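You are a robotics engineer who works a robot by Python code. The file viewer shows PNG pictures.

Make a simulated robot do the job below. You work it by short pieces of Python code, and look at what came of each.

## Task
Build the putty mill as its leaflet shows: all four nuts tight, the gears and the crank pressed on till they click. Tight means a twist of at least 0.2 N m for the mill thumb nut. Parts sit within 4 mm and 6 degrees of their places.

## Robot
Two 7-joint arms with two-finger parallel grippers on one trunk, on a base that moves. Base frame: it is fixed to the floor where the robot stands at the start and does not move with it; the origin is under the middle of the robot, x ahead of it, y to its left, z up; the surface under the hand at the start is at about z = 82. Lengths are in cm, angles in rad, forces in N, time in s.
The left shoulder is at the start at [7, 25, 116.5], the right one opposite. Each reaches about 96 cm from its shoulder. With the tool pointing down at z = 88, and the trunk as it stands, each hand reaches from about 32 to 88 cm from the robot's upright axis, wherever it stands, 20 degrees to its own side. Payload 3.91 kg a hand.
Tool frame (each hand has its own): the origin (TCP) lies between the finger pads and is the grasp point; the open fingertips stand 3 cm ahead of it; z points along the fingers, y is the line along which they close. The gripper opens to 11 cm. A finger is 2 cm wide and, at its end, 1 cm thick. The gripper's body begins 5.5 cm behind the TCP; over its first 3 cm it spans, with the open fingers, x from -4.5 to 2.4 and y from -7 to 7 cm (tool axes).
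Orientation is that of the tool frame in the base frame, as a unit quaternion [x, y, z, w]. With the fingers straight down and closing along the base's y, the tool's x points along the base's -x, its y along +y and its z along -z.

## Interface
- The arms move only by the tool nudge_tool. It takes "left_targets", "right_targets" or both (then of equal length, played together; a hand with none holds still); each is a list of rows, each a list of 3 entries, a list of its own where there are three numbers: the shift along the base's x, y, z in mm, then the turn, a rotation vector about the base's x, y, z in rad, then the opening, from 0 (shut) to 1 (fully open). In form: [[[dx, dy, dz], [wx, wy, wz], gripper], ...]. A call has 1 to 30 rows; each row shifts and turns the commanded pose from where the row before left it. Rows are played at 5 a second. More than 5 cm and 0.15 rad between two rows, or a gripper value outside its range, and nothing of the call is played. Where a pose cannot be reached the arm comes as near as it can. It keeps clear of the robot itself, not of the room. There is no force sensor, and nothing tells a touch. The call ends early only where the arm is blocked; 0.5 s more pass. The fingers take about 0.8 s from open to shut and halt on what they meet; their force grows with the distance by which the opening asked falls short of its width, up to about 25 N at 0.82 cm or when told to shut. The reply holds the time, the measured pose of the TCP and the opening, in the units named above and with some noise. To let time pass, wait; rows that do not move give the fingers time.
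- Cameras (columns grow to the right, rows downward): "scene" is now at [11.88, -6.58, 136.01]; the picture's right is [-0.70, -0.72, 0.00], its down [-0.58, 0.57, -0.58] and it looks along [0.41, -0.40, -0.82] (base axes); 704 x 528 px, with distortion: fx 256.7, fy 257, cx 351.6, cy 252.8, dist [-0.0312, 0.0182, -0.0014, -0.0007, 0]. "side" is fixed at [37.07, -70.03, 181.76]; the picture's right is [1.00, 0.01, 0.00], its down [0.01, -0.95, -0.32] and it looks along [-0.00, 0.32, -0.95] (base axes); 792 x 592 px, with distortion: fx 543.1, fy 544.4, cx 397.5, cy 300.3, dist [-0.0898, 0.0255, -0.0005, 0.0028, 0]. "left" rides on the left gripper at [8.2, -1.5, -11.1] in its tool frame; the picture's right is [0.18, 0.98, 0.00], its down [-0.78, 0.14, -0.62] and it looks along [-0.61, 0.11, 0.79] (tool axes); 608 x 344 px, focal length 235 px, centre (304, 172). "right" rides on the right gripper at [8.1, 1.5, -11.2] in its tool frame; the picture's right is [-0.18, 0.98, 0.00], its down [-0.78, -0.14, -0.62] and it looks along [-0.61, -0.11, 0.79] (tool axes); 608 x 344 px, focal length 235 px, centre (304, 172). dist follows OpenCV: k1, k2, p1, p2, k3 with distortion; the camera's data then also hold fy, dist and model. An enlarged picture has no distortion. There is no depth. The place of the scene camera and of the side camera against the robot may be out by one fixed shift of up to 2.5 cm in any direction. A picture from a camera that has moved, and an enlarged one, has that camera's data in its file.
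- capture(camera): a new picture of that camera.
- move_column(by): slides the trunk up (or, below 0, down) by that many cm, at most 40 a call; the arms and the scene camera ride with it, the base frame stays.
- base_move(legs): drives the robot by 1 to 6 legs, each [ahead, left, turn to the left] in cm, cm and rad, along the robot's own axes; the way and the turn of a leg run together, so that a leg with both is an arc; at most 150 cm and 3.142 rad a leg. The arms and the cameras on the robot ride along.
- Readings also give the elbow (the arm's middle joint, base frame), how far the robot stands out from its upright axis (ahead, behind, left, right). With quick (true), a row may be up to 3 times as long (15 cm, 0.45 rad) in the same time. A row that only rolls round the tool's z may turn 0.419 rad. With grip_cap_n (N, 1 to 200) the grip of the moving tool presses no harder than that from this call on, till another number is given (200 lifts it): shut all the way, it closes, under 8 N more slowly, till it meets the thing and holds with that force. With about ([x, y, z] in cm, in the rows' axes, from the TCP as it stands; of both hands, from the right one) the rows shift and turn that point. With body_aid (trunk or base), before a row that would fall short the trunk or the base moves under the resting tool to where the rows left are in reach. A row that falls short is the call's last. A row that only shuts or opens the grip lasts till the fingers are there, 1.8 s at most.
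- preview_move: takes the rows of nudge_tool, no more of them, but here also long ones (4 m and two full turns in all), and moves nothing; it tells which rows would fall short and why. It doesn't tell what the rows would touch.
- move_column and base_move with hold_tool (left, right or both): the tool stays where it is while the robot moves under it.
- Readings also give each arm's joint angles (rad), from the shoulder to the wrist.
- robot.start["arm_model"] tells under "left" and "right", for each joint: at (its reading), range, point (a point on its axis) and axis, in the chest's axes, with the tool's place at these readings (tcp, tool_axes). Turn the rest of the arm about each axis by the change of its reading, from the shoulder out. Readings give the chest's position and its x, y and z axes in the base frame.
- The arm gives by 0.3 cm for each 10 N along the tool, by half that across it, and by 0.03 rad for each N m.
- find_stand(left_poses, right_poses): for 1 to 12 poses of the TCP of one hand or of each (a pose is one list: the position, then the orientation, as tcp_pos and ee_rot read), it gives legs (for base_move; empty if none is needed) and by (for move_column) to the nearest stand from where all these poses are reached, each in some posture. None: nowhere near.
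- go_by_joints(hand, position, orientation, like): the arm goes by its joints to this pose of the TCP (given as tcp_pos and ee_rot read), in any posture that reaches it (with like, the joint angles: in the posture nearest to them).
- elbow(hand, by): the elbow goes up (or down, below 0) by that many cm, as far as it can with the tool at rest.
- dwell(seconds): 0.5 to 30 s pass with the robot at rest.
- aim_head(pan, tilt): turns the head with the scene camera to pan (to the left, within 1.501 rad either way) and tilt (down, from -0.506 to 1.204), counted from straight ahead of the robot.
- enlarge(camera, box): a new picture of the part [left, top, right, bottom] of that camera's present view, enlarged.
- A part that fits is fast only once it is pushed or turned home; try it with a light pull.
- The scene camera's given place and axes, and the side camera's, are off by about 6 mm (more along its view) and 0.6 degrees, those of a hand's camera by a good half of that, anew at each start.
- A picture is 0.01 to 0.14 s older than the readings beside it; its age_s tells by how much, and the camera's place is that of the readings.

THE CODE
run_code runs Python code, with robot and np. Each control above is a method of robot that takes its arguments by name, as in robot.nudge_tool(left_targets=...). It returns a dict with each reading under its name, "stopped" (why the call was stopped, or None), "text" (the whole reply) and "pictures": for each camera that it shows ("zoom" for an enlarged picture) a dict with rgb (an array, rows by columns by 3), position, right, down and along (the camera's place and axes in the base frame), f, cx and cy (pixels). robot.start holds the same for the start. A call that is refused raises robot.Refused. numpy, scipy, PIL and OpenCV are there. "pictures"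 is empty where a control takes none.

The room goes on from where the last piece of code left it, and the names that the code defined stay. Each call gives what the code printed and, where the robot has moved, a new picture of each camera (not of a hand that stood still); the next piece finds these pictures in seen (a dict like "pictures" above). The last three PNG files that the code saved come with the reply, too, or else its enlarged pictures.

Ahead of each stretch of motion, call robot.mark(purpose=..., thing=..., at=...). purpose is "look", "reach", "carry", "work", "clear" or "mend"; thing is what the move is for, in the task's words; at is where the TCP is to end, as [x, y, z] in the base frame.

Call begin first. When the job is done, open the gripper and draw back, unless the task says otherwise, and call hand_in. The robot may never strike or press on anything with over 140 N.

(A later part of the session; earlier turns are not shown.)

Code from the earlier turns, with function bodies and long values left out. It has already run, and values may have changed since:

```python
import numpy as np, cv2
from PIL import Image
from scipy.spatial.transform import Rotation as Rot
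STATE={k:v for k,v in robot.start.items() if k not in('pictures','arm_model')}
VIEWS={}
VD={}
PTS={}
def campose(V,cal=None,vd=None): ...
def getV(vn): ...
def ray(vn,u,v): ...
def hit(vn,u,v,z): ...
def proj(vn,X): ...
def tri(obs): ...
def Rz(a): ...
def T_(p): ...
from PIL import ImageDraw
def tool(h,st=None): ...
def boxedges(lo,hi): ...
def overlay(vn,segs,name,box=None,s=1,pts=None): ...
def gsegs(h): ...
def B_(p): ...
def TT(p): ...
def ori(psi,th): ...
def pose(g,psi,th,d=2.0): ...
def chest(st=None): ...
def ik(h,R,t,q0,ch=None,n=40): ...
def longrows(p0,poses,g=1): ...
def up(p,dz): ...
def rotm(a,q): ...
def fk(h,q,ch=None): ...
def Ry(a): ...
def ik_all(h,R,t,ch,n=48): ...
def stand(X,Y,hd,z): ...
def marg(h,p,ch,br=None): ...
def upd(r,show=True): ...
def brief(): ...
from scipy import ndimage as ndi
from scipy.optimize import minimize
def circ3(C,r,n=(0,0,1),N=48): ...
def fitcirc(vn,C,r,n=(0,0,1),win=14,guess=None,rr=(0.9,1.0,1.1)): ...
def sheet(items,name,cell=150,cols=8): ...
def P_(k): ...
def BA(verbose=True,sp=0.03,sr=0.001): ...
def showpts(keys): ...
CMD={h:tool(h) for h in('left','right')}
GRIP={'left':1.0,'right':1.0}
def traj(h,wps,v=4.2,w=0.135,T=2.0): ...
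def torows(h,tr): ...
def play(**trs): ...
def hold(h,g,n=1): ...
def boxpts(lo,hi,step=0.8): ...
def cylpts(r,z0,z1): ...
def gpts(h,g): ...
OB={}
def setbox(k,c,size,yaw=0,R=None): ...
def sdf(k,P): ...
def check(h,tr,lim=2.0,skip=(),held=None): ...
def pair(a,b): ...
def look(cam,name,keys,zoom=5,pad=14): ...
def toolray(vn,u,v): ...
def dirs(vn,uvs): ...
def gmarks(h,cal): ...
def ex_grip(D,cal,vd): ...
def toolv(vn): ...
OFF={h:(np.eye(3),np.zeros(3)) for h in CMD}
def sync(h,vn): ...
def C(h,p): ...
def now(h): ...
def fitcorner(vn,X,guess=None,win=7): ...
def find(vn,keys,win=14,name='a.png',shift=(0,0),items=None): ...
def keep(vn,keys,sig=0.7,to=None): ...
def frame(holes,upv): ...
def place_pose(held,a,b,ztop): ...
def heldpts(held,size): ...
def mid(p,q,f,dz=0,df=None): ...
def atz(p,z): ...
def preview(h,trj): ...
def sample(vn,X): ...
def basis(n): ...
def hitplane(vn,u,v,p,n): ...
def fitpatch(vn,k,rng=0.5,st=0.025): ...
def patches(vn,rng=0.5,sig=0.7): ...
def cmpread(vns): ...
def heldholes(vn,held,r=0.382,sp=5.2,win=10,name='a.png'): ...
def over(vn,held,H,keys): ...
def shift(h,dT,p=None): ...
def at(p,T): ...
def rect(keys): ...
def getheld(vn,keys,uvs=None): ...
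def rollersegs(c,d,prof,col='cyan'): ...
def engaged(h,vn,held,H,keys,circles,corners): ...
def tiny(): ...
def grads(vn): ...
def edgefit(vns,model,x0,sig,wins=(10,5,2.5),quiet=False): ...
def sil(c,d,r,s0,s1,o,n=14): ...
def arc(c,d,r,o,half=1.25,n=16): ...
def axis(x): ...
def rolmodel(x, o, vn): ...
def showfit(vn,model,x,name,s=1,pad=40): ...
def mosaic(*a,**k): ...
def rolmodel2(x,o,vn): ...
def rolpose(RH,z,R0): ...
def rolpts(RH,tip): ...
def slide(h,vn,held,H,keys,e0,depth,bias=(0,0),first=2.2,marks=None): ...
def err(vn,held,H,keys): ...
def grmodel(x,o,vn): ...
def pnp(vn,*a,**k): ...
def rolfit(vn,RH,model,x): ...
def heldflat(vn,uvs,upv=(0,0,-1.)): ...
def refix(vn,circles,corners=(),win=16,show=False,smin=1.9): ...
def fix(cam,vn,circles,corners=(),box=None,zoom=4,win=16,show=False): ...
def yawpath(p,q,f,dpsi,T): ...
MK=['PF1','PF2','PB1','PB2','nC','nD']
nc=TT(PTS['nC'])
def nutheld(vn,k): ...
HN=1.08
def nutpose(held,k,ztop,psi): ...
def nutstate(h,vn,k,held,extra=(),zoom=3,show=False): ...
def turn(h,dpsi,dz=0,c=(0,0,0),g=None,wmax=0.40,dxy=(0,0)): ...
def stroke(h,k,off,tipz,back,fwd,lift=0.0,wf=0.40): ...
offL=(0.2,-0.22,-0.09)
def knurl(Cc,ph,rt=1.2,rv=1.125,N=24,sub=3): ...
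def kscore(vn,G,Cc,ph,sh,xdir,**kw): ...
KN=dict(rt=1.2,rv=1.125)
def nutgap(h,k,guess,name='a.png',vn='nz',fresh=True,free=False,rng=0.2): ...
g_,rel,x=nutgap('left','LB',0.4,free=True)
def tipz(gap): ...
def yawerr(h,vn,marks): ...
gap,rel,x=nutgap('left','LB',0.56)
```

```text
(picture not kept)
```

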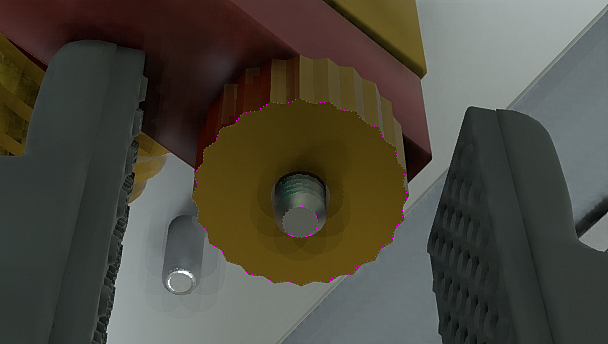

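```python
robot.mark(purpose='work',thing='mill thumb nut',at=list(CMD['left'][1]))
r=play(left=hold('left',0.0))
for i in range(3):
    r=play(left=turn('left',-0.07,wmax=0.04))
    e=yawerr('left','l34',MK+['LF','LB']); gap,rel,x=nutgap('left','LB',0.56,rng=0.05)
```

```text
t 166.4 left tcpT [ 45.14 -22.61  97.  ] err mm [-1.88  1.38  2.  ] mrad [-5.3  1.6  0.2] w 2.3 q [ 1.49  0.04 -1.74  1.65 -1.66  1.39 -2.69] chest z 125.9
t 167.2 left tcpT [ 45.13 -22.61  96.99] err mm [-1.97  1.36  1.9 ] mrad [-3.5  0.9 13.4] w 2.31 q [ 1.49  0.03 -1.75  1.65 -1.66  1.39 -2.74] chest z 125.9
l34 pnp 8 pts, median err 0.21 [] [-0.4  1.4 -0.2] [2.6 0.7 1.2]
    ['L00', 'L01', 'L02', 'L04', 'L05', 'FEED', 'LF', 'LB']
true-cmd mrad [-2.4  4.1 14.3] mm [-1.9   2.66  0.64]
tip 5.66 mm above nut; knurl phase world 9.6, in hand 0.1 deg; side -0.07 mm; scores 6.4 5.9 []
t 168.1 left tcpT [ 45.14 -22.62  96.98] err mm [-1.85  1.29  1.8 ] mrad [2.9 4.5 9.6] w 2.34 q [ 1.5   0.03 -1.75  1.64 -1.66  1.4  -2.82] chest z 125.9
l34 pnp 11 pts, median err 0.31 [] [ 1.5  0.8 -0.1] [3.8 0.4 0.3]
    ['L00', 'L01', 'L02', 'L04', 'L05', 'L08', 'FEED', 'PF2', 'PB2', 'LF', 'LB']
true-cmd mrad [1.8 5.6 7.9] mm [-1.86  2.47  0.31]
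tip 5.63 mm above nut; knurl phase world 8.8, in hand 3.7 deg; side 0.06 mm; scores 6.4 7.0 []
t 168.9 left tcpT [ 45.13 -22.62  96.97] err mm [-1.95  1.26  1.7 ] mrad [1.  1.  7.5] w 2.39 q [ 1.5   0.03 -1.75  1.64 -1.66  1.39 -2.89] chest z 125.9
l34 pnp 10 pts, median err 0.20 [] [ 1.   0.9 -0. ] [ 1.5 -0.6  1.2]
    ['L00', 'L01', 'L04', 'L05', 'L08', 'L09', 'FEED', 'PF2', 'LF', 'LB']
true-cmd mrad [3.2 3.8 5.3] mm [-1.91  2.51  0.33]
tip 5.60 mm above nut; knurl phase world 7.1, in hand 6.2 deg; side 0.07 mm; scores 6.4 6.8 []
at 169 s; pictures: scene, left, side, t.png, a.png
```

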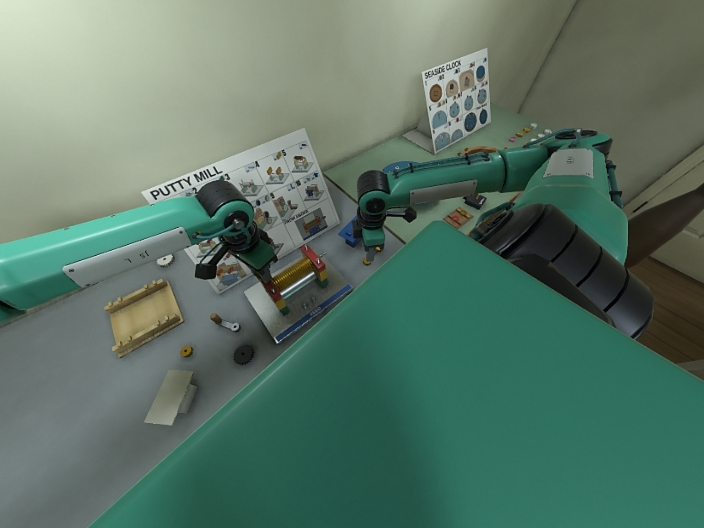

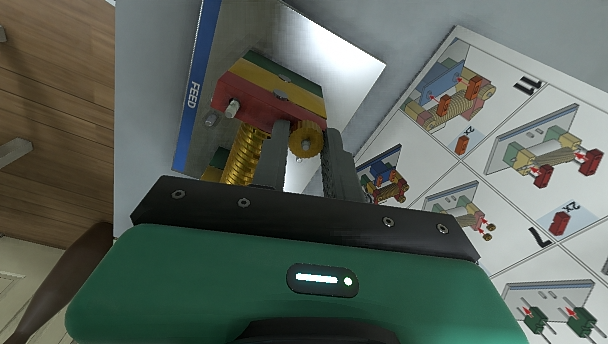

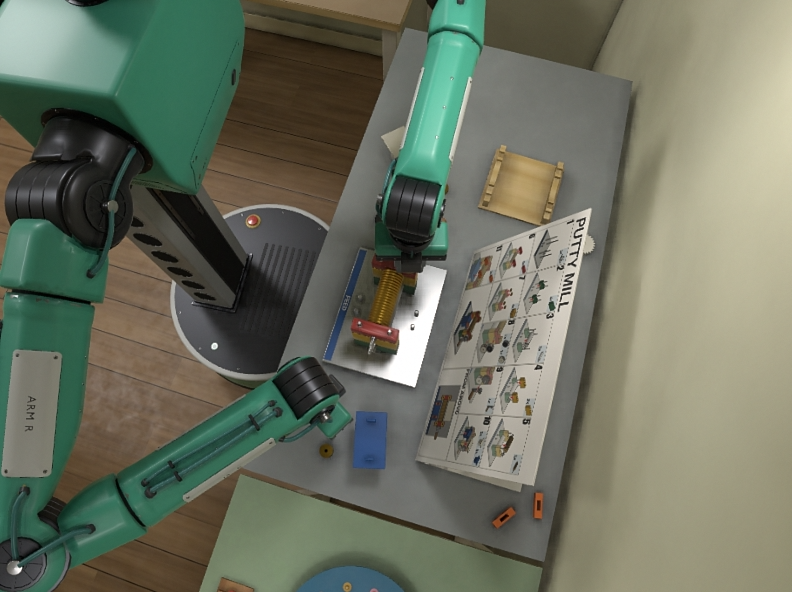

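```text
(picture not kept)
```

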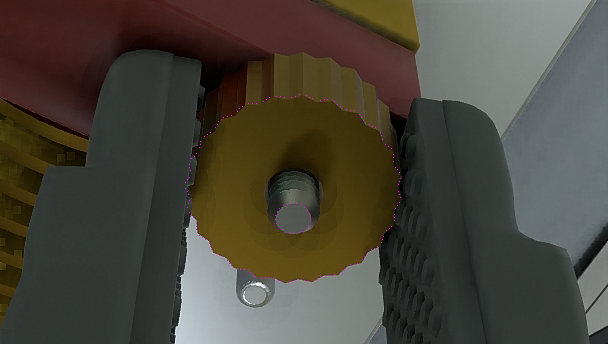

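```python
setbox('nLB',(*TT(PTS['LB'])[:2],94.2),(2.5,2.5,1.1))
def psi_of(R): x=TT(R[:,0]); return np.rad2deg(np.arctan2(-x[1],-x[0]))
def windpath(h,pts,dpsi,last):
    """pts: (fraction of the turn, table position, grip, speed); ends on the pose last"""
    p0=CMD[h]; w=[((Rz(np.deg2rad(dpsi)*f)@p0[0],B_(T)),g,v) for f,T,g,v in pts]
    return traj(h,w+[last],w=0.146)
na=TT(PTS['nA']); OFF['left']=(Rot.from_rotvec(B_([0,-0.002,0])).as_matrix(),B_([0.16,-0.2,-0.1]))
pn=pose([na[0],na[1],81.83+0.3+1],120,0); hv=up(C('left',pn),4.5); p0=CMD['left']; dp=(120-psi_of(p0[0]))%360; print(dp)
tr=hold('left',0.33); GRIP['left']=0.33; T0=TT(p0[1])
tr+=windpath('left',[(0.0,T0+[0,0,3],0.33,2.5),(0.35,(45.5,-14,101),0.36,None),(0.75,(46,-2,96),0.38,None)],dp,(hv,0.38))
check('left',tr,lim=2.2,skip=('LB',)); check('left',[(*pn,0.34)],lim=2.2)
robot.mark(purpose='clear',thing='mill thumb nut',at=list(up(p0,3)[1]))
r=play(left=tr[:1])
robot.mark(purpose='reach',thing='mill thumb nut',at=list(pn[1]))
r=play(left=tr[1:])
fix('left','l35',['nA','crank','gK'],['stL'],box=[0,0,608,200],zoom=3,win=22,show=True); sync('left','l35')
```

```text
194.29413649342143
left 28 rows; near: {('fing', 'LF'): (1.8, 0), ('fing', 'rolG'): (0.38, 0), ('fing', 'axG'): (1.78, 0), ('fing', 'R1'): (0.2, 0), ('fing', 'nLB'): (0.16, 1)} | joint margin 0.09 (7, 0) end q [ 1.31  0.59 -1.72  1.88 -1.88  1.37  0.21]
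left 1 rows; near: {('fing', 'table'): (0.28, 0), ('fing', 'nA'): (0.24, 0)} | joint margin 0.00 (3, 0) end q [ 2.1  -0.26 -2.57  1.77 -2.86 -0.61 -3.  ]
t 169.5 left tcpT [ 45.16 -22.65  96.97] err mm [-1.65  0.93  1.7 ] mrad [ 1.   1.  -3.8] w 3.63 q [ 1.5   0.03 -1.75  1.64 -1.66  1.39 -2.9 ] chest z 125.9
t 175.3 left tcpT [45.82  1.04 89.54] err mm [-2.93  3.48  0.1 ] mrad [ 0.3 -2.5 -0.8] w 4.1 q [ 1.3   0.6  -1.71  1.9  -1.89  1.37  0.22] chest z 125.97
l35 pnp 3 pts, median err 0.26 [] [ 1.  -0.5 -0. ] [-0.4 -0.3 -1.1]
    ['nA', 'crank', 'gK']
offset cmd-true mm [ 1.63 -2.35  0.73] mrad [-1.2  1.5  0.6]
at 175 s; pictures: scene, left, side, t.png, b.png
```

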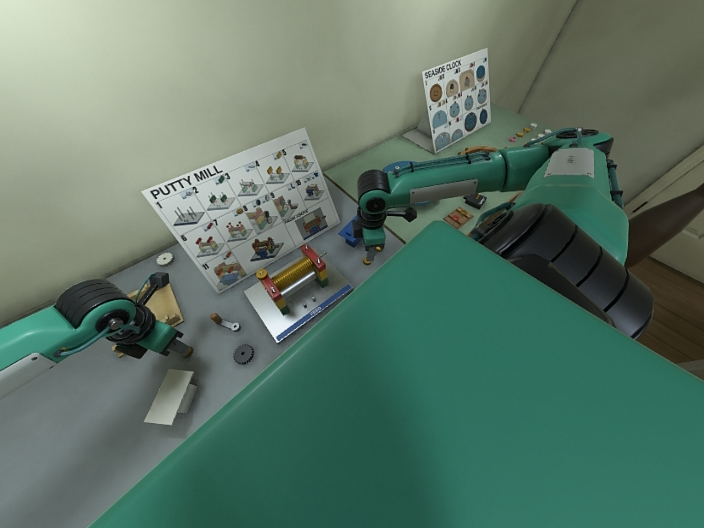

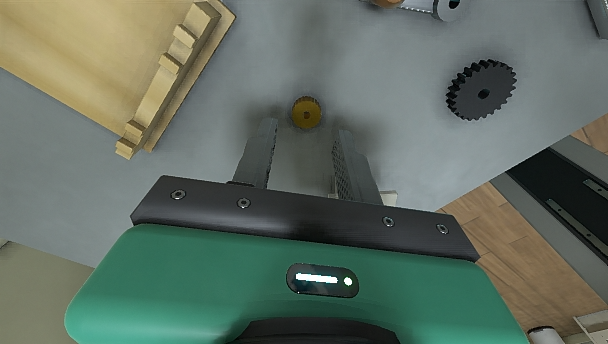

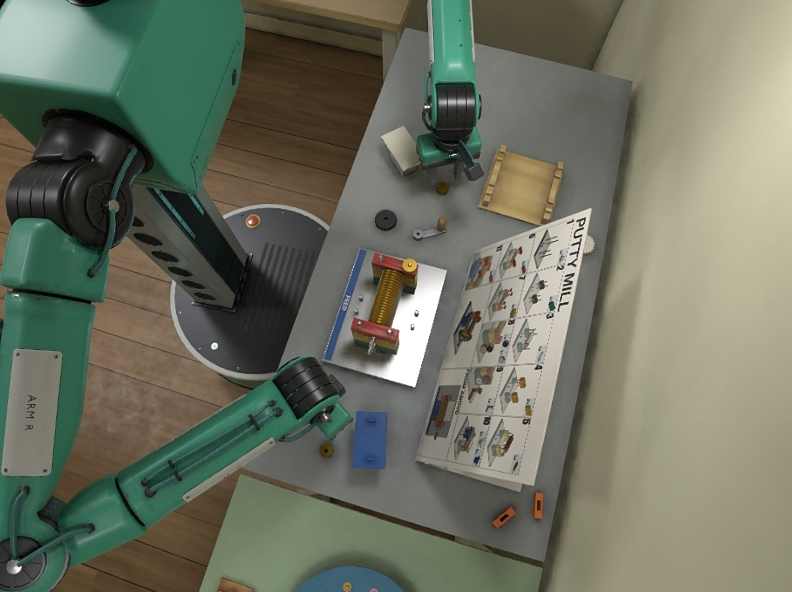

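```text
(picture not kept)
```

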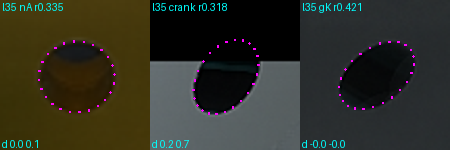

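```python
OFF['left']=(OFF['left'][0],OFF['left'][1]+[0,0,-0.08]); pnn=C('left',pn)
r=play(left=traj('left',[(pnn,0.34,2.0)])+[(*pnn,0.0)])
fix('left','l36',['crank','gK'],['stL'],box=[200,0,608,200],zoom=4,win=22)
NH=nutheld('l36','nA'); NH['up']=np.array([0,0,-1.]); OB.pop('nA'); HN=1.1
OFF['left']=(Rot.from_rotvec(B_([-0.001,-0.003,0])).as_matrix(),B_([0.22,-0.21,-0.08]))
ph=C('left',nutpose(NH,'LF',95.31+0.5+HN,252)); p0=CMD['left']; dp=(252-psi_of(p0[0]))%360; T0=TT(p0[1]); T1=TT(ph[1])
tr=windpath('left',[(0.1,T0+[0,0,6],0,2.5),(0.55,(43,-10,100.5),0,None),(0.95,T1+[0,1,2.2],0,None)],dp,(ph,0,1.8))
check('left',tr,lim=2.2)
robot.mark(purpose='carry',thing='mill thumb nut',at=list(up(ph,-1.8)[1]))
r=play(left=tr)
fix('left','l37',MK+['crank','gK','LB','RF','RB'],['Sb','Sd'],box=[60,0,608,230],zoom=4,win=18,show=True)
N2=heldholes('l37',NH,r=0.335); over('l37',N2,HN,['LF']); sync('left','l37')
```

```text
t 176.9 left tcpT [45.94  0.85 85.  ] err mm [-1.81  1.86 -1.23] mrad [ 3.1 -2.3 -1.4] w 2.42 q [ 1.24  0.58 -1.74  1.84 -1.95  1.32  0.2 ] chest z 125.97
l36 pnp 2 pts, median err 0.04 [] [-0.1 -0.2  0.9] [-0.3  0.9 -0.7]
    ['crank', 'gK']
{'holes': array([[-0.094, -0.007,  2.117]]), 'up': array([-0.003, -0.002, -1.   ])} [-0.026  0.016  0.   ]
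left 19 rows; near: {('fing', 'table'): (0.95, 0), ('fing', 'LF'): (0.6, 18)} | joint margin 0.13 (7, 18) end q [ 1.24  0.04 -1.47  1.78 -1.88  1.71  2.87]
t 181.2 left tcpT [ 40.03 -22.48  98.82] err mm [-1.52  1.7  -1.27] mrad [-1.8  3.1 -0.5] w 2.42 q [ 1.25  0.05 -1.48  1.8  -1.87  1.71  2.88] chest z 125.89
l37 pnp 11 pts, median err 0.29 [] [ 1.6 -0.2 -0.5] [ 1.1  1.  -0.7]
    ['L04', 'L05', 'L08', 'L09', 'L12', 'L13', 'L14', 'L16', 'L17', 'LB', 'Sd']
slip mm (tool) [[0.02, -0.0, -0.0]] spacing 0.0
LF bottom hole - stud top mm [0.79 0.7  3.1 ]
tilt mrad [0.5 1.1]
offset cmd-true mm [ 1.39 -2.82  1.07] mrad [ 0.1 -3.5  1.5]
at 181 s; pictures: scene, left, side, t.png, b.png, a.png
```

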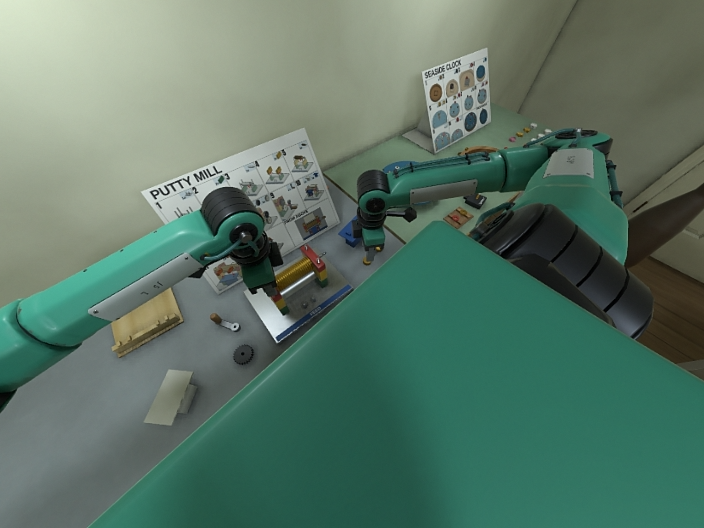

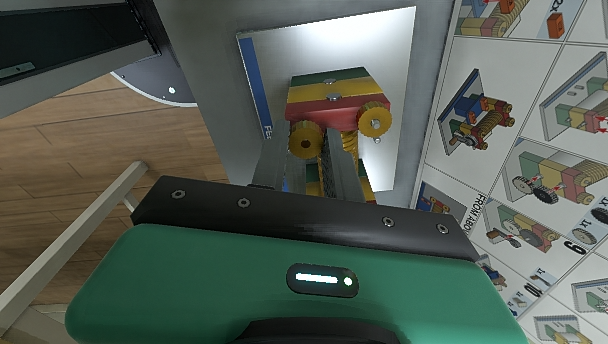

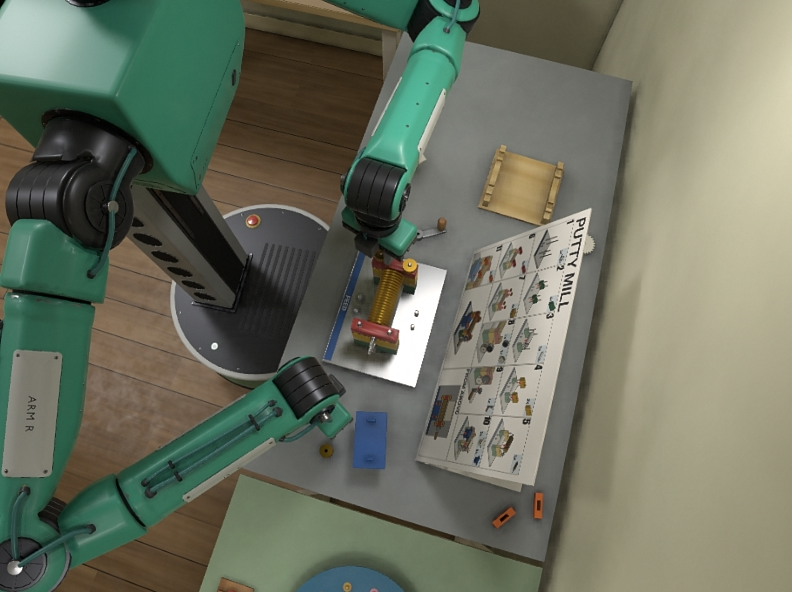

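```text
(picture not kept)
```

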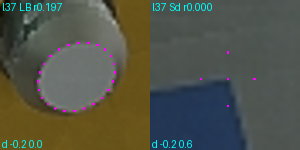

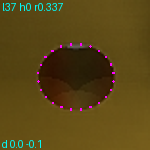

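```python
e0,_=err('l37',N2,HN,['LF'])
r=play(left=traj('left',[(shift('left',[-e0[0],-e0[1],-0.1]),0,0.25),(shift('left',[-e0[0],-e0[1],-0.6]),0,0.3),(shift('left',[-e0[0],-e0[1],-(e0[2]+1.39)]),0,0.4)],T=1.5))
Q=nutstate('left','l38','LF',N2,['LF','LB']); gap,rel,x=nutgap('left','LF',0.13)
```

```text
t 182.7 left tcpT [ 39.93 -22.66  97.26] err mm [-1.72  0.68  0.13] mrad [-1.8  5.9 -0.5] w 2.42 q [ 1.23  0.05 -1.5   1.79 -1.9   1.69  2.88] chest z 125.9
l38 pnp 12 pts, median err 0.18 [] [-0.   0.  -0.2] [ 0.6 -0.8 -0.3]
    ['L04', 'L05', 'L08', 'L09', 'L12', 'L13', 'L14', 'L16', 'PF2', 'LF', 'LB', 'Sd']
hand-held top z 95.136 xy [ 0.02 -0.29] | on-axis top z 95.176 (bottom 12.37 mm under tip) side miss 0.11 mm r 0.338 px [ 0.4 -0.3]
offset cmd-true mm [ 1.34 -2.49 -0.06] mrad [-0.9 -5.4  1.4]
tip 1.46 mm above nut; knurl phase world 7.6, in hand 10.6 deg; side -0.01 mm; scores 9.4 6.1 []
at 183 s; pictures: scene, left, side, t.png, a.png
```

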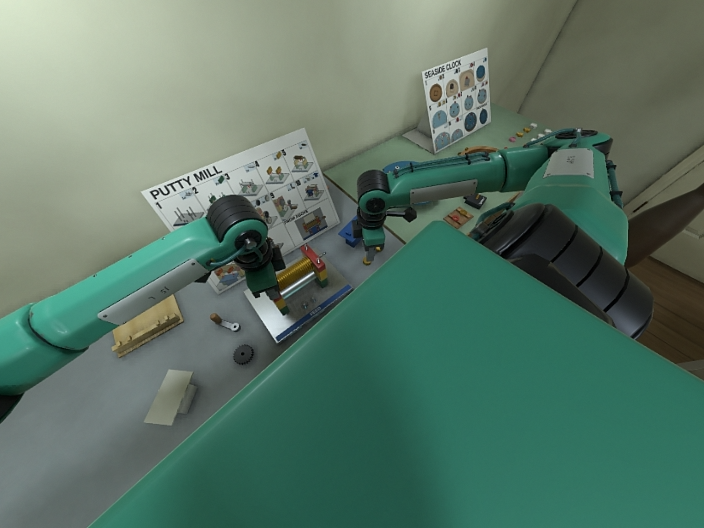

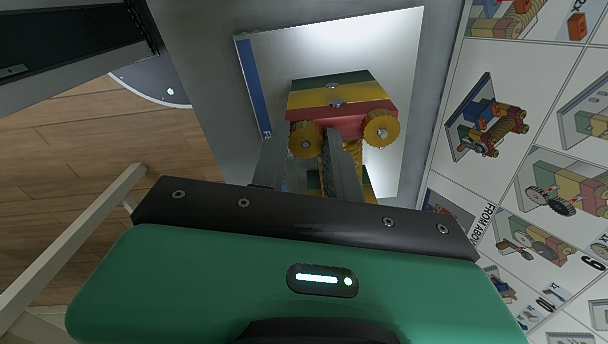

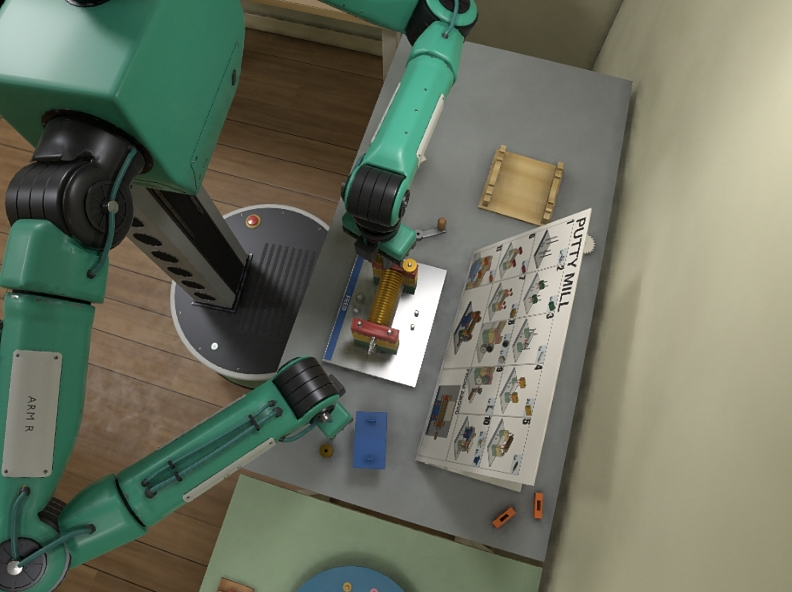

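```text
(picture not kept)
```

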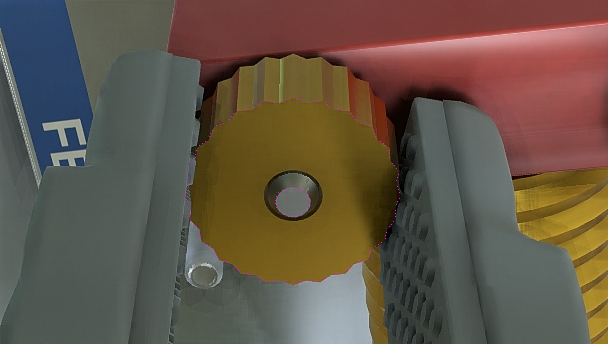

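```python
def screw(h,k,gap,off,c0,seat=0.56,full=5.6):
    robot.mark(purpose='work',thing='mill thumb nut',at=[*PTS[k][:2],96.95])
    if c0 is not None:
        r=play(**{h:turn(h,-full,-0.1,c=c0)}); g0=gap; gap,rel,x=nutgap(h,k,gap+0.09,rng=0.12)
        if r.get('stopped') or gap-g0<0.06: print('no advance'); return gap,False
    while (seat-gap)*20*np.pi>full-0.5:
        g0=gap; ok=stroke(h,k,off,tipz(gap),full,full); gap,rel,x=nutgap(h,k,gap+0.09,rng=0.12)
        if not ok or gap-g0<0.06: print('no advance'); return gap,False
    rem=max((seat-gap)*20*np.pi,0); print('remaining rad',rem)
    ok=stroke(h,k,off,tipz(gap),min(full,rem+0.9),max(rem-0.1,0.1)); gap,rel,x=nutgap(h,k,seat,rng=0.08)
    return gap,ok
def snug(h,k,n=2,step=0.35):
    for i in range(n):
        play(**{h:turn(h,-step,wmax=0.09)}); gap,rel,x=nutgap(h,k,0.56,rng=0.08)
    return gap
gap,ok=screw('left','LF',gap,(0.15,-0.25,0.0),(-0.094,-0.007,2.5))
if ok: gap=snug('left','LF')
```

```text
t 186.1 left tcpT [ 39.89 -22.52  97.26] err mm [-1.55  1.98  1.13] mrad [-5.2  3.9 -5.3] w 2.42 q [ 1.53  0.03 -1.78  1.79 -1.66  1.36 -2.66] chest z 125.89
tip 2.28 mm above nut; knurl phase world 1.4, in hand 10.5 deg; side 0.01 mm; scores 9.2 6.7 []
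  regrip: w 2.37 j7 2.882 err [-1.9  2.6  0.2]
t 193.8 left tcpT [ 39.77 -22.45  97.16] err mm [-3.14  3.29  0.17] mrad [ 0.1  5.7 -6.8] w 2.37 q [ 1.53  0.03 -1.79  1.79 -1.66  1.36 -2.66] chest z 126.02
tip 3.20 mm above nut; knurl phase world 9.9, in hand 4.2 deg; side 0.01 mm; scores 8.9 5.6 []
  regrip: w 2.27 j7 2.873 err [-2.5  1.7 -0.4]
t 201.7 left tcpT [ 39.96 -22.61  96.94] err mm [-1.17  1.75 -1.11] mrad [-1.7  6.6 -5.3] w 2.26 q [ 1.53  0.03 -1.79  1.79 -1.66  1.36 -2.66] chest z 125.99
tip 4.08 mm above nut; knurl phase world 0.8, in hand 10.0 deg; side -0.01 mm; scores 8.6 6.0 []
  regrip: w 2.26 j7 2.887 err [-1.6  1.6 -1. ]
t 209.5 left tcpT [ 39.91 -22.53  96.86] err mm [-1.7   2.54 -1.03] mrad [ 2.8  6.6 -6.8] w 2.22 q [ 1.54  0.02 -1.8   1.79 -1.66  1.36 -2.66] chest z 125.88
tip 4.93 mm above nut; knurl phase world 12.9, in hand 7.1 deg; side 0.00 mm; scores 8.0 5.9 []
remaining rad 4.180097877284216
  regrip: w 2.36 j7 2.379 err [-2.2  1.1 -1.3]
t 216.7 left tcpT [ 39.96 -22.53  96.85] err mm [-1.16  2.48 -0.52] mrad [-4.9 -1.2  7.6] w 2.42 q [ 1.5   0.04 -1.77  1.79 -1.69  1.38 -1.65] chest z 125.92
tip 5.52 mm above nut; knurl phase world 14.9, in hand 11.0 deg; side -0.00 mm; scores 7.0 5.1 []
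t 218.0 left tcpT [ 39.99 -22.49  96.72] err mm [-0.88  2.96 -1.82] mrad [ 0.1 -2.9 34. ] w 3.25 q [ 1.52  0.03 -1.78  1.79 -1.68  1.37 -1.97] chest z 125.93
tip 5.42 mm above nut; knurl phase world 14.6, in hand 14.5 deg; side 0.01 mm; scores 5.6 4.3 []
t 219.4 left tcpT [ 39.4  -21.99  96.75] err mm [-6.76  7.91 -1.52] mrad [22.5 17.  13.1] w 3.33 q [ 1.52  0.02 -1.8   1.78 -1.65  1.38 -2.34] chest z 125.95
tip 5.63 mm above nut; knurl phase world 14.8, in hand 5.7 deg; side -0.01 mm; scores 6.9 3.7 []
at 219 s; pictures: scene, left, side, t.png, a.png
```

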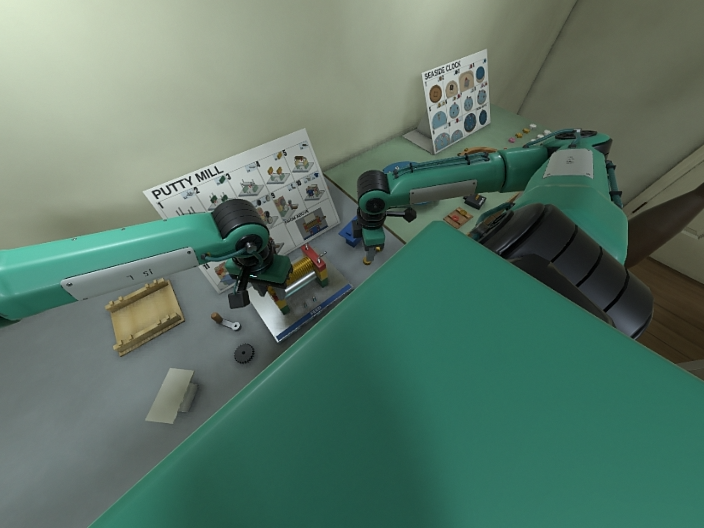

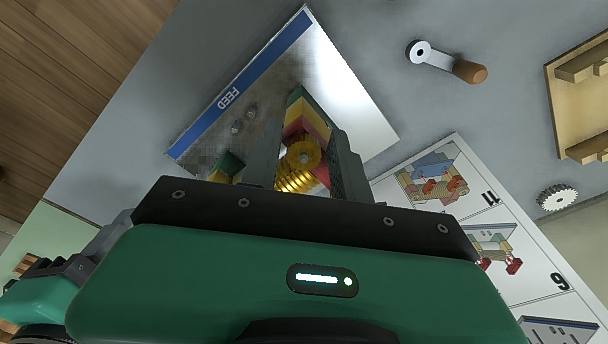

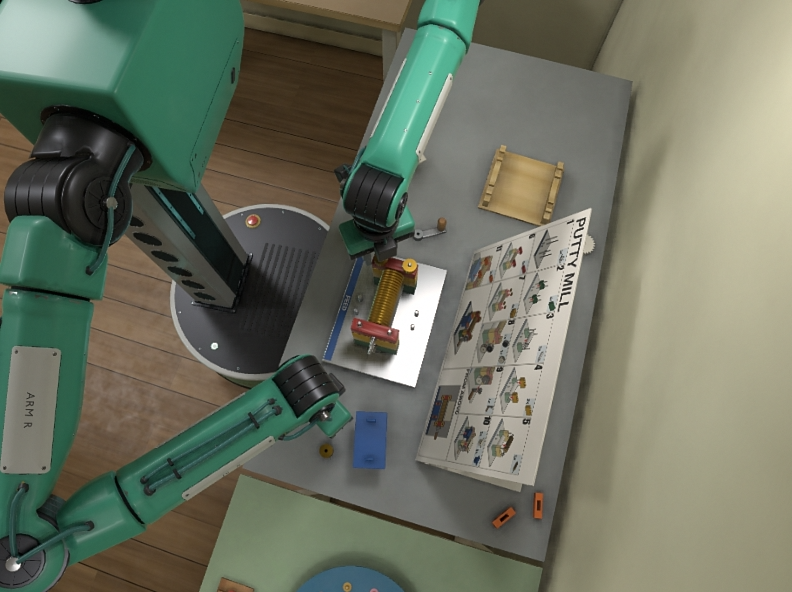

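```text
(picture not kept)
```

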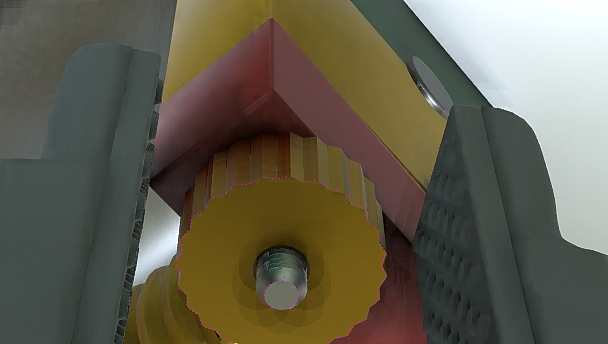

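```python
robot.mark(purpose='mend',thing='mill thumb nut',at=list(CMD['left'][1]+[0,0,0.35]))
p=up(CMD['left'],0.35)
r=play(left=hold('left',0.41)+[(*p,0.41),(*p,0.41)])
e=yawerr('left','l39',MK+['LF','LB','crank','gK','gW']); R,t=toolv('l39'); print('true tcp',TT(t)); gap,rel,x=nutgap('left','LF',0.56,rng=0.1)
mosaic('side',[315,240,455,392],6,'s7'); it=find('s7',['LB','RF','RB','PB1','PB2','PF2'],win=6,name=None); it=find('s7',['Sb','CRB'],items=it,name='b.png'); print({k:np.round(F['d'],1) for _,k,F in it})
```

```text
t 221.4 left tcpT [ 39.85 -22.48  97.09] err mm [-2.33  2.99 -1.62] mrad [ 1.6  4.9 -4.1] w 4.5 q [ 1.53  0.03 -1.79  1.79 -1.66  1.36 -2.36] chest z 126.02
l39 pnp 8 pts, median err 0.15 [] [1.  1.8 0.2] [ 2.4  0.4 -2.4]
    ['L00', 'L01', 'L04', 'FEED', 'LF', 'crank', 'gW', 'Sd']
true-cmd mrad [ 2.7  5.  -5.8] mm [-2.28  4.21 -2.78]
true tcp [ 39.852 -22.361  96.974]
tip 5.66 mm above nut; knurl phase world 0.4, in hand 7.3 deg; side 0.01 mm; scores 7.3 5.5 []
{'LB': array([0.2, 0.1]), 'RF': array([-0.2, -0.1]), 'RB': array([-0.1,  0. ]), 'PB1': array([0. , 0.2]), 'PB2': array([-0. ,  0.1]), 'PF2': array([ 0.5, -0.5]), 'Sb': array([-0.2,  0.2]), 'CRB': array([-1.2,  0.4])}
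at 221 s; pictures: scene, left, side, a.png, t.png, b.png
```

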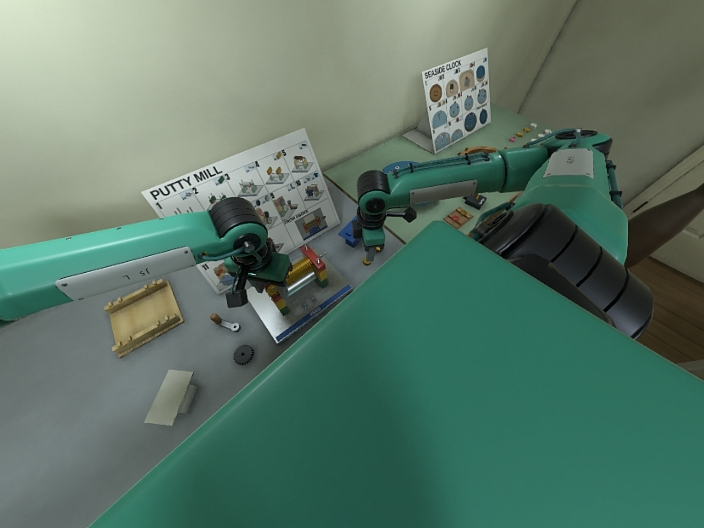

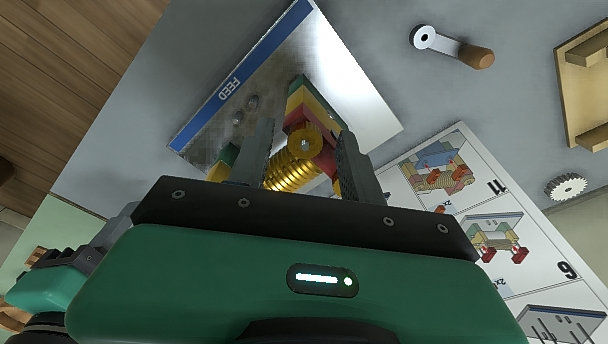

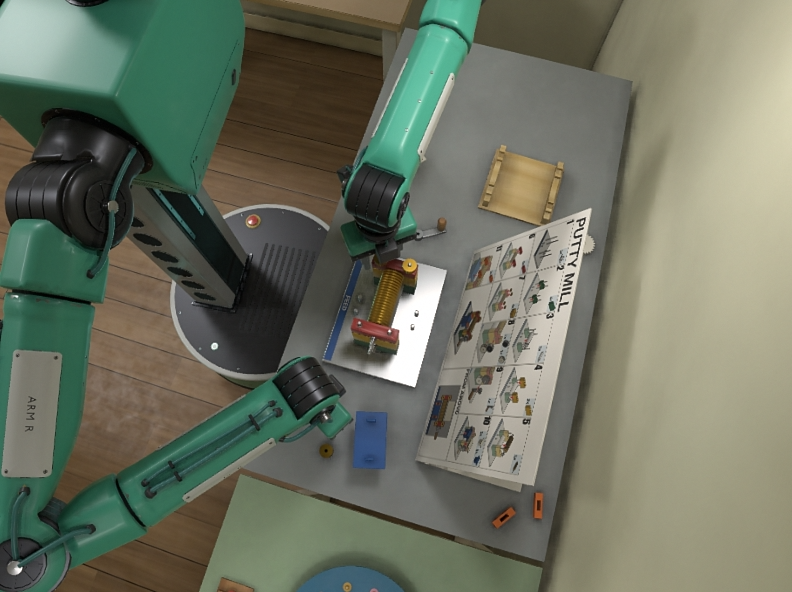

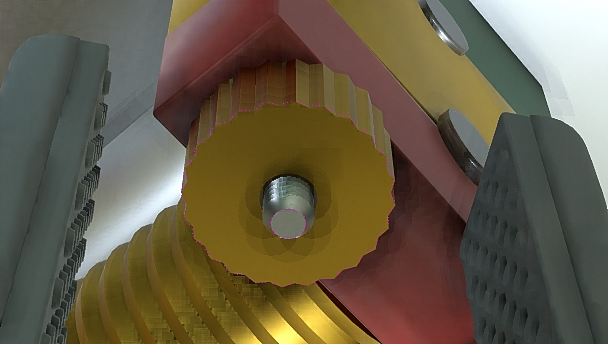

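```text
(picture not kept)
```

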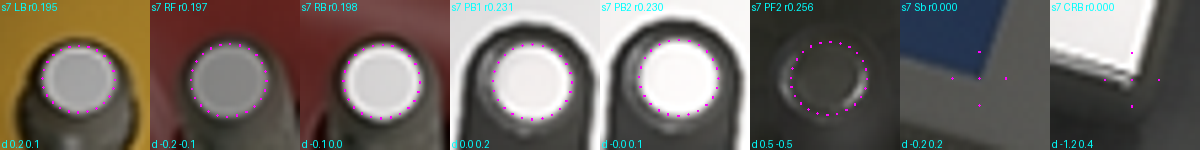

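```python
robot.mark(purpose='work',thing='mill thumb nut',at=list(CMD['left'][1]))
p=shift('left',[0.08,-0.17,0.05])
r=play(left=[(*p,0.36),(*p,0.0)])
for st in(0.07,0.2,0.2):
    r=play(left=turn('left',-st,wmax=0.05))
    e=yawerr('left','l40',MK+['LF','LB','crank','gK','gW']); gap,rel,x=nutgap('left','LF',0.56,rng=0.06)
    if STATE['left_gripper_width']>2.6: break
```

```text
t 222.1 left tcpT [ 39.95 -22.61  97.05] err mm [-2.07  3.42 -2.52] mrad [ 2.3  0.5 -3. ] w 2.37 q [ 1.53  0.03 -1.79  1.79 -1.66  1.36 -2.36] chest z 126.02
t 223.1 left tcpT [ 39.99 -22.61  96.98] err mm [-1.66  3.43 -3.22] mrad [-0.4 -0.7  6.5] w 2.42 q [ 1.53  0.02 -1.79  1.79 -1.66  1.36 -2.42] chest z 126.02
l40 pnp 8 pts, median err 0.12 [] [0.1 0.9 0.9] [ 1.4  1.1 -1.7]
    ['L00', 'L01', 'L04', 'FEED', 'LF', 'crank', 'gW', 'Sd']
true-cmd mrad [ 2.2 -0.2  5.9] mm [-2.6   4.64 -3.04]
tip 5.55 mm above nut; knurl phase world 0.2, in hand 10.4 deg; side -0.05 mm; scores 7.9 5.5 []
t 224.8 left tcpT [ 40.01 -22.65  96.98] err mm [-1.46  3.07 -3.22] mrad [ 3.7  3.9 -2.8] w 2.41 q [ 1.54  0.02 -1.8   1.78 -1.66  1.36 -2.63] chest z 126.02
l40 pnp 8 pts, median err 0.19 [] [0.6 1.3 0.2] [ 0.4  0.2 -1.6]
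    ['L00', 'L01', 'L04', 'L05', 'FEED', 'LF', 'LB', 'Sd']
true-cmd mrad [ 6.   5.6 -3.2] mm [-2.29  4.38 -2.91]
tip 5.52 mm above nut; knurl phase world 14.9, in hand 7.1 deg; side 0.01 mm; scores 7.4 5.9 []
t 226.1 left tcpT [ 40.01 -22.8   97.02] err mm [-1.46  1.52 -2.82] mrad [-0.7  4.1 -3.7] w 2.26 q [ 1.54  0.02 -1.8   1.78 -1.65  1.35 -2.83] chest z 126.02
l40 pnp 10 pts, median err 0.21 [] [0.7 1.2 0.2] [-0.3 -0.5  1.7]
    ['L00', 'L01', 'L04', 'L05', 'L08', 'L09', 'FEED', 'LF', 'LB', 'Sd']
true-cmd mrad [-1.1  4.9 -2.6] mm [-1.93  3.12 -2.9 ]
tip 5.57 mm above nut; knurl phase world 14.5, in hand 3.4 deg; side 0.06 mm; scores 8.3 5.9 []
at 226 s; pictures: scene, left, side, t.png, a.png
```

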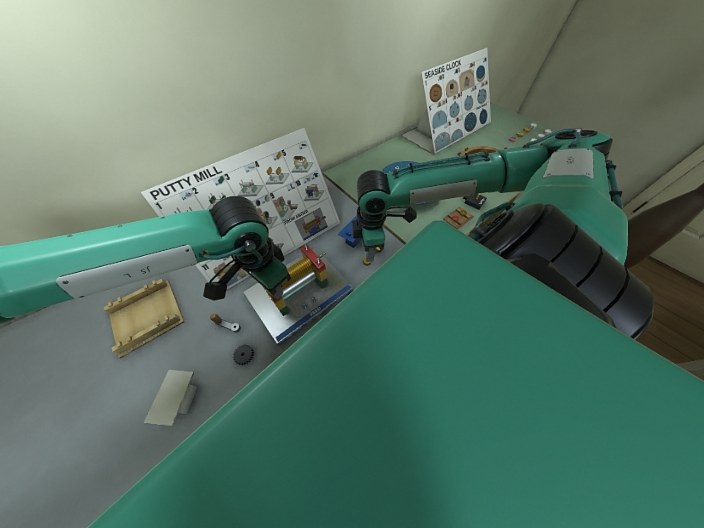

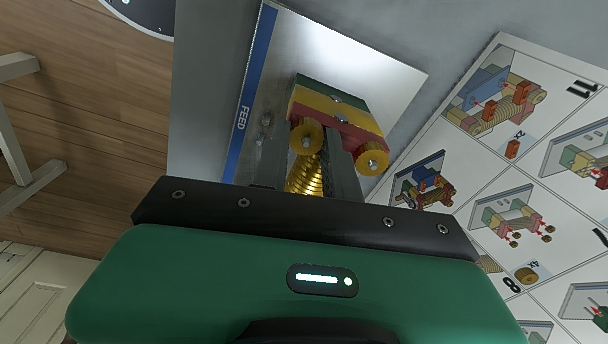

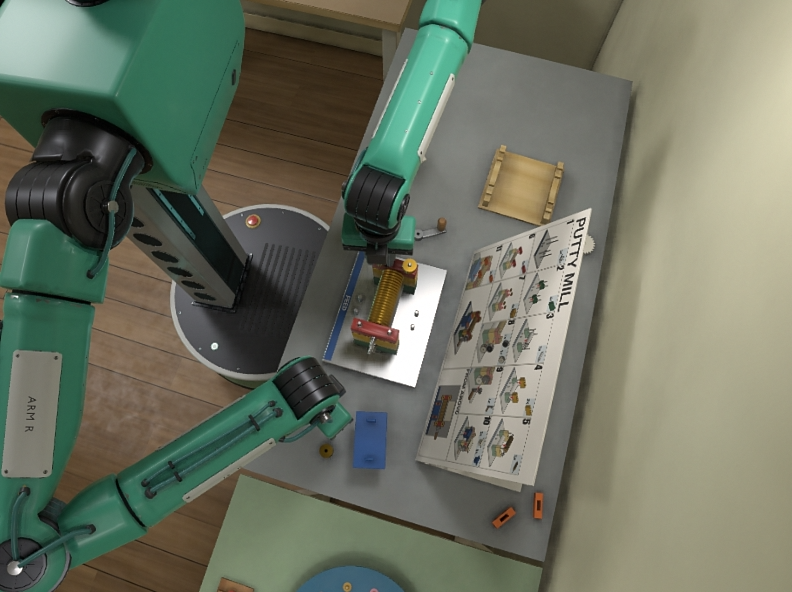

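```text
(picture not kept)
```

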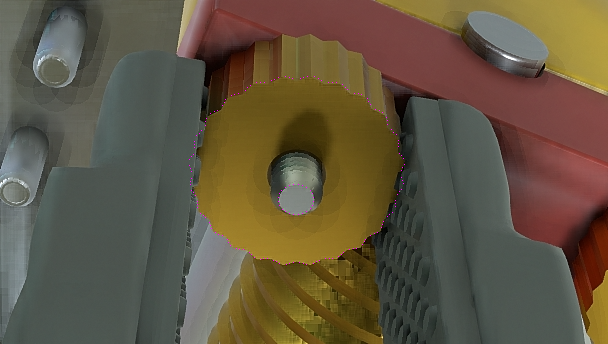

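```python
setbox('nLF',(*TT(PTS['LF'])[:2],94.2),(2.5,2.5,1.1))
park=pose((39,21,98),45,0); p0=CMD['left']; dp=(45-psi_of(p0[0]))%360; T0=TT(p0[1])
tr=hold('left',0.33); GRIP['left']=0.33
tr+=windpath('left',[(0.0,T0+[0,0,3.2],0.33,2.5),(0.25,(40,-12,102),0.5,None)],dp,(park,1.0))
check('left',tr,lim=1.5,skip=('LF','nLF'))
robot.mark(purpose='clear',thing='mill thumb nut',at=list(park[1]))
r=play(left=tr)
fix('right','r18',['nC','nD'],['Sb'],box=[150,0,460,200],zoom=4,win=22,show=True); sync('right','r18')
pnc=pose([nc[0],nc[1],81.83+0.3+1],60,0); pnn=C('right',pnc)
robot.mark(purpose='reach',thing='mill thumb nut',at=list(pnc[1]))
r=play(right=traj('right',[(pnn,0.34,2.0)])+[(*pnn,0.0)])
fix('right','r19',['nD'],['Sb'],box=[150,0,460,200],zoom=4,win=22)
NH=nutheld('r19','nC')
```

```text
left 19 rows; near: {('fing', 'rolG'): (0.9, 0), ('fing', 'R1'): (0.71, 0), ('fing', 'nLB'): (0.75, 0)} | joint margin 0.17 (7, 0) end q [ 1.63  1.18 -1.85  2.19 -1.69  1.37 -1.43]
t 231.1 left tcpT [38.73 21.28 99.67] err mm [-2.68  2.8  -3.3 ] mrad [-4.5 -0.3 -3.6] w 10.87 q [ 1.61  1.2  -1.84  2.2  -1.69  1.37 -1.44] chest z 125.99
r18 pnp 3 pts, median err 0.04 [] [ 0.1 -0.8  0.8] [-0.1 -0.6 -1. ]
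    ['nC', 'nD', 'Sb']
offset cmd-true mm [ 2.69 -2.37 -3.2 ] mrad [ 4.3  3.2 -1.2]
t 233.0 right tcpT [ 37.96 -49.77  85.06] err mm [-2.91  1.3   2.5 ] mrad [ 0.1 -2.3  1.7] w 2.26 q [ 0.25  1.3  -0.78  2.16  1.04 -1.31 -0.16] chest z 125.99
r19 pnp 1 pts, median err 0.01 [] [-0.2 -0.5 -0. ] [-0.5  0.2 -0.2]
    ['nD']
{'holes': array([[-0.134, -0.033,  2.236]]), 'up': array([-0.003, -0.   , -1.   ])} [0.007 0.054 0.   ]
at 233 s; pictures: scene, right, left, side, b.png, t.png, a.png
```

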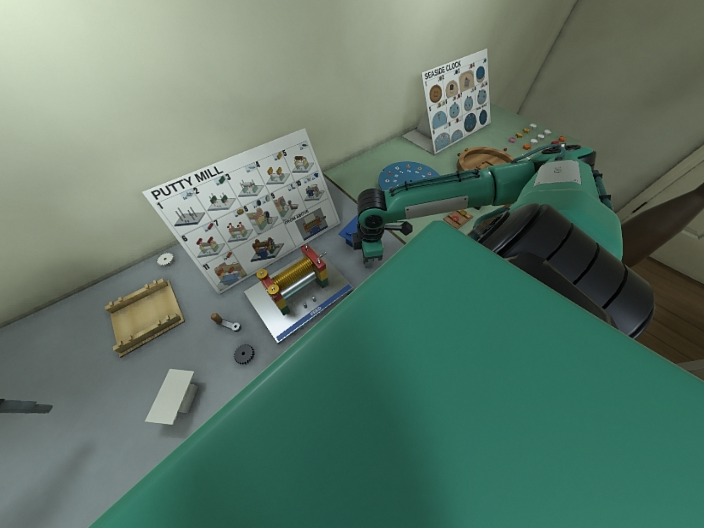

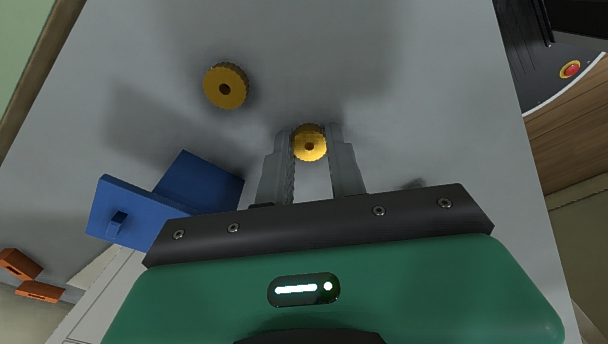

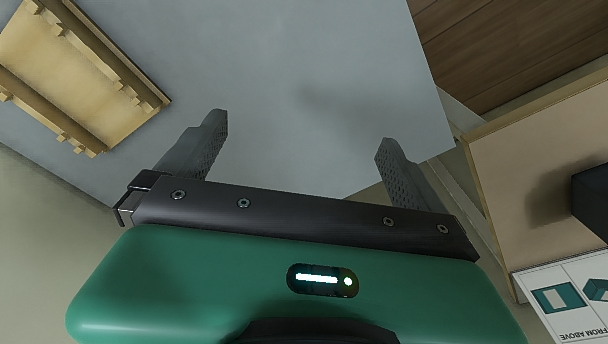

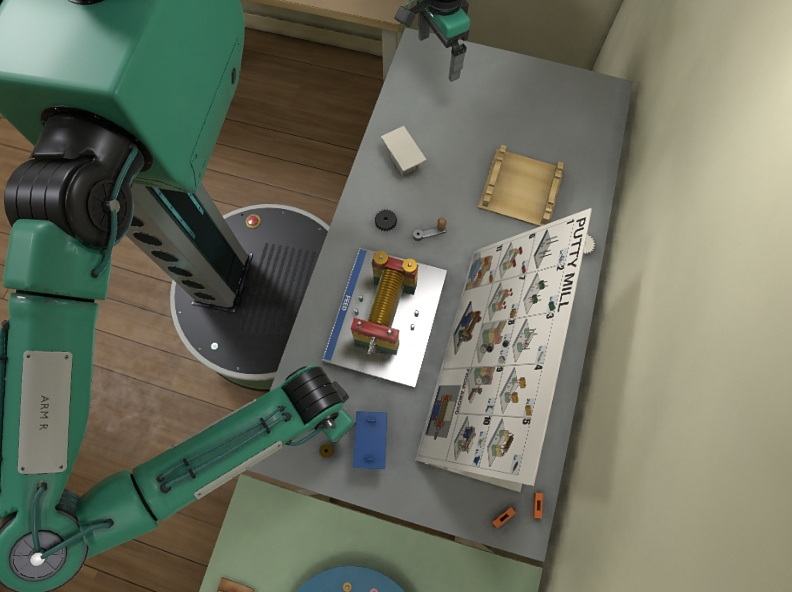

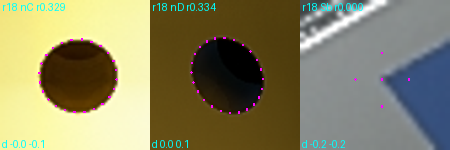

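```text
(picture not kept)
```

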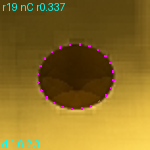

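```python
NH['up']=np.array([0,0,-1.]); OB.pop('nC')
OFF['right']=(Rot.from_rotvec(B_([0.001,-0.001,0])).as_matrix(),B_([0.18,-0.14,-0.27]))
def carrynut(h,k,NH,psi,via):
    ph=C(h,nutpose(NH,k,95.31+0.55+HN,psi)); p0=CMD[h]; dp=(psi-psi_of(p0[0]))%360; T0=TT(p0[1]); T1=TT(ph[1])
    tr=windpath(h,[(0.1,T0+[0,0,6],0,2.5),(0.6,via,0,None),(0.95,T1+[0,-1,2.2],0,None)],dp,(ph,0,1.8)); check(h,tr,lim=2.2); return tr,ph
tr,ph=carrynut('right','RB',NH,222,(42,-45,101))
sv=CMD['right']; CMD['right']=up(ph,-1.8); t2=turn('right',-5.6); CMD['right']=sv
rr=robot.preview_move(right_targets=torows('right',tr[1::2]+[(*up(ph,-1.8),0)]+t2)); print(rr['text'])
```

```text
right 22 rows; near: {('fing', 'table'): (0.64, 0), ('fing', 'RB'): (0.58, 21)} | joint margin 0.18 (6, 18) end q [ 0.85  0.91 -0.95  2.15  1.22 -1.8  -2.72]
every row is in reach
at 233 s; pictures: scene, side
```

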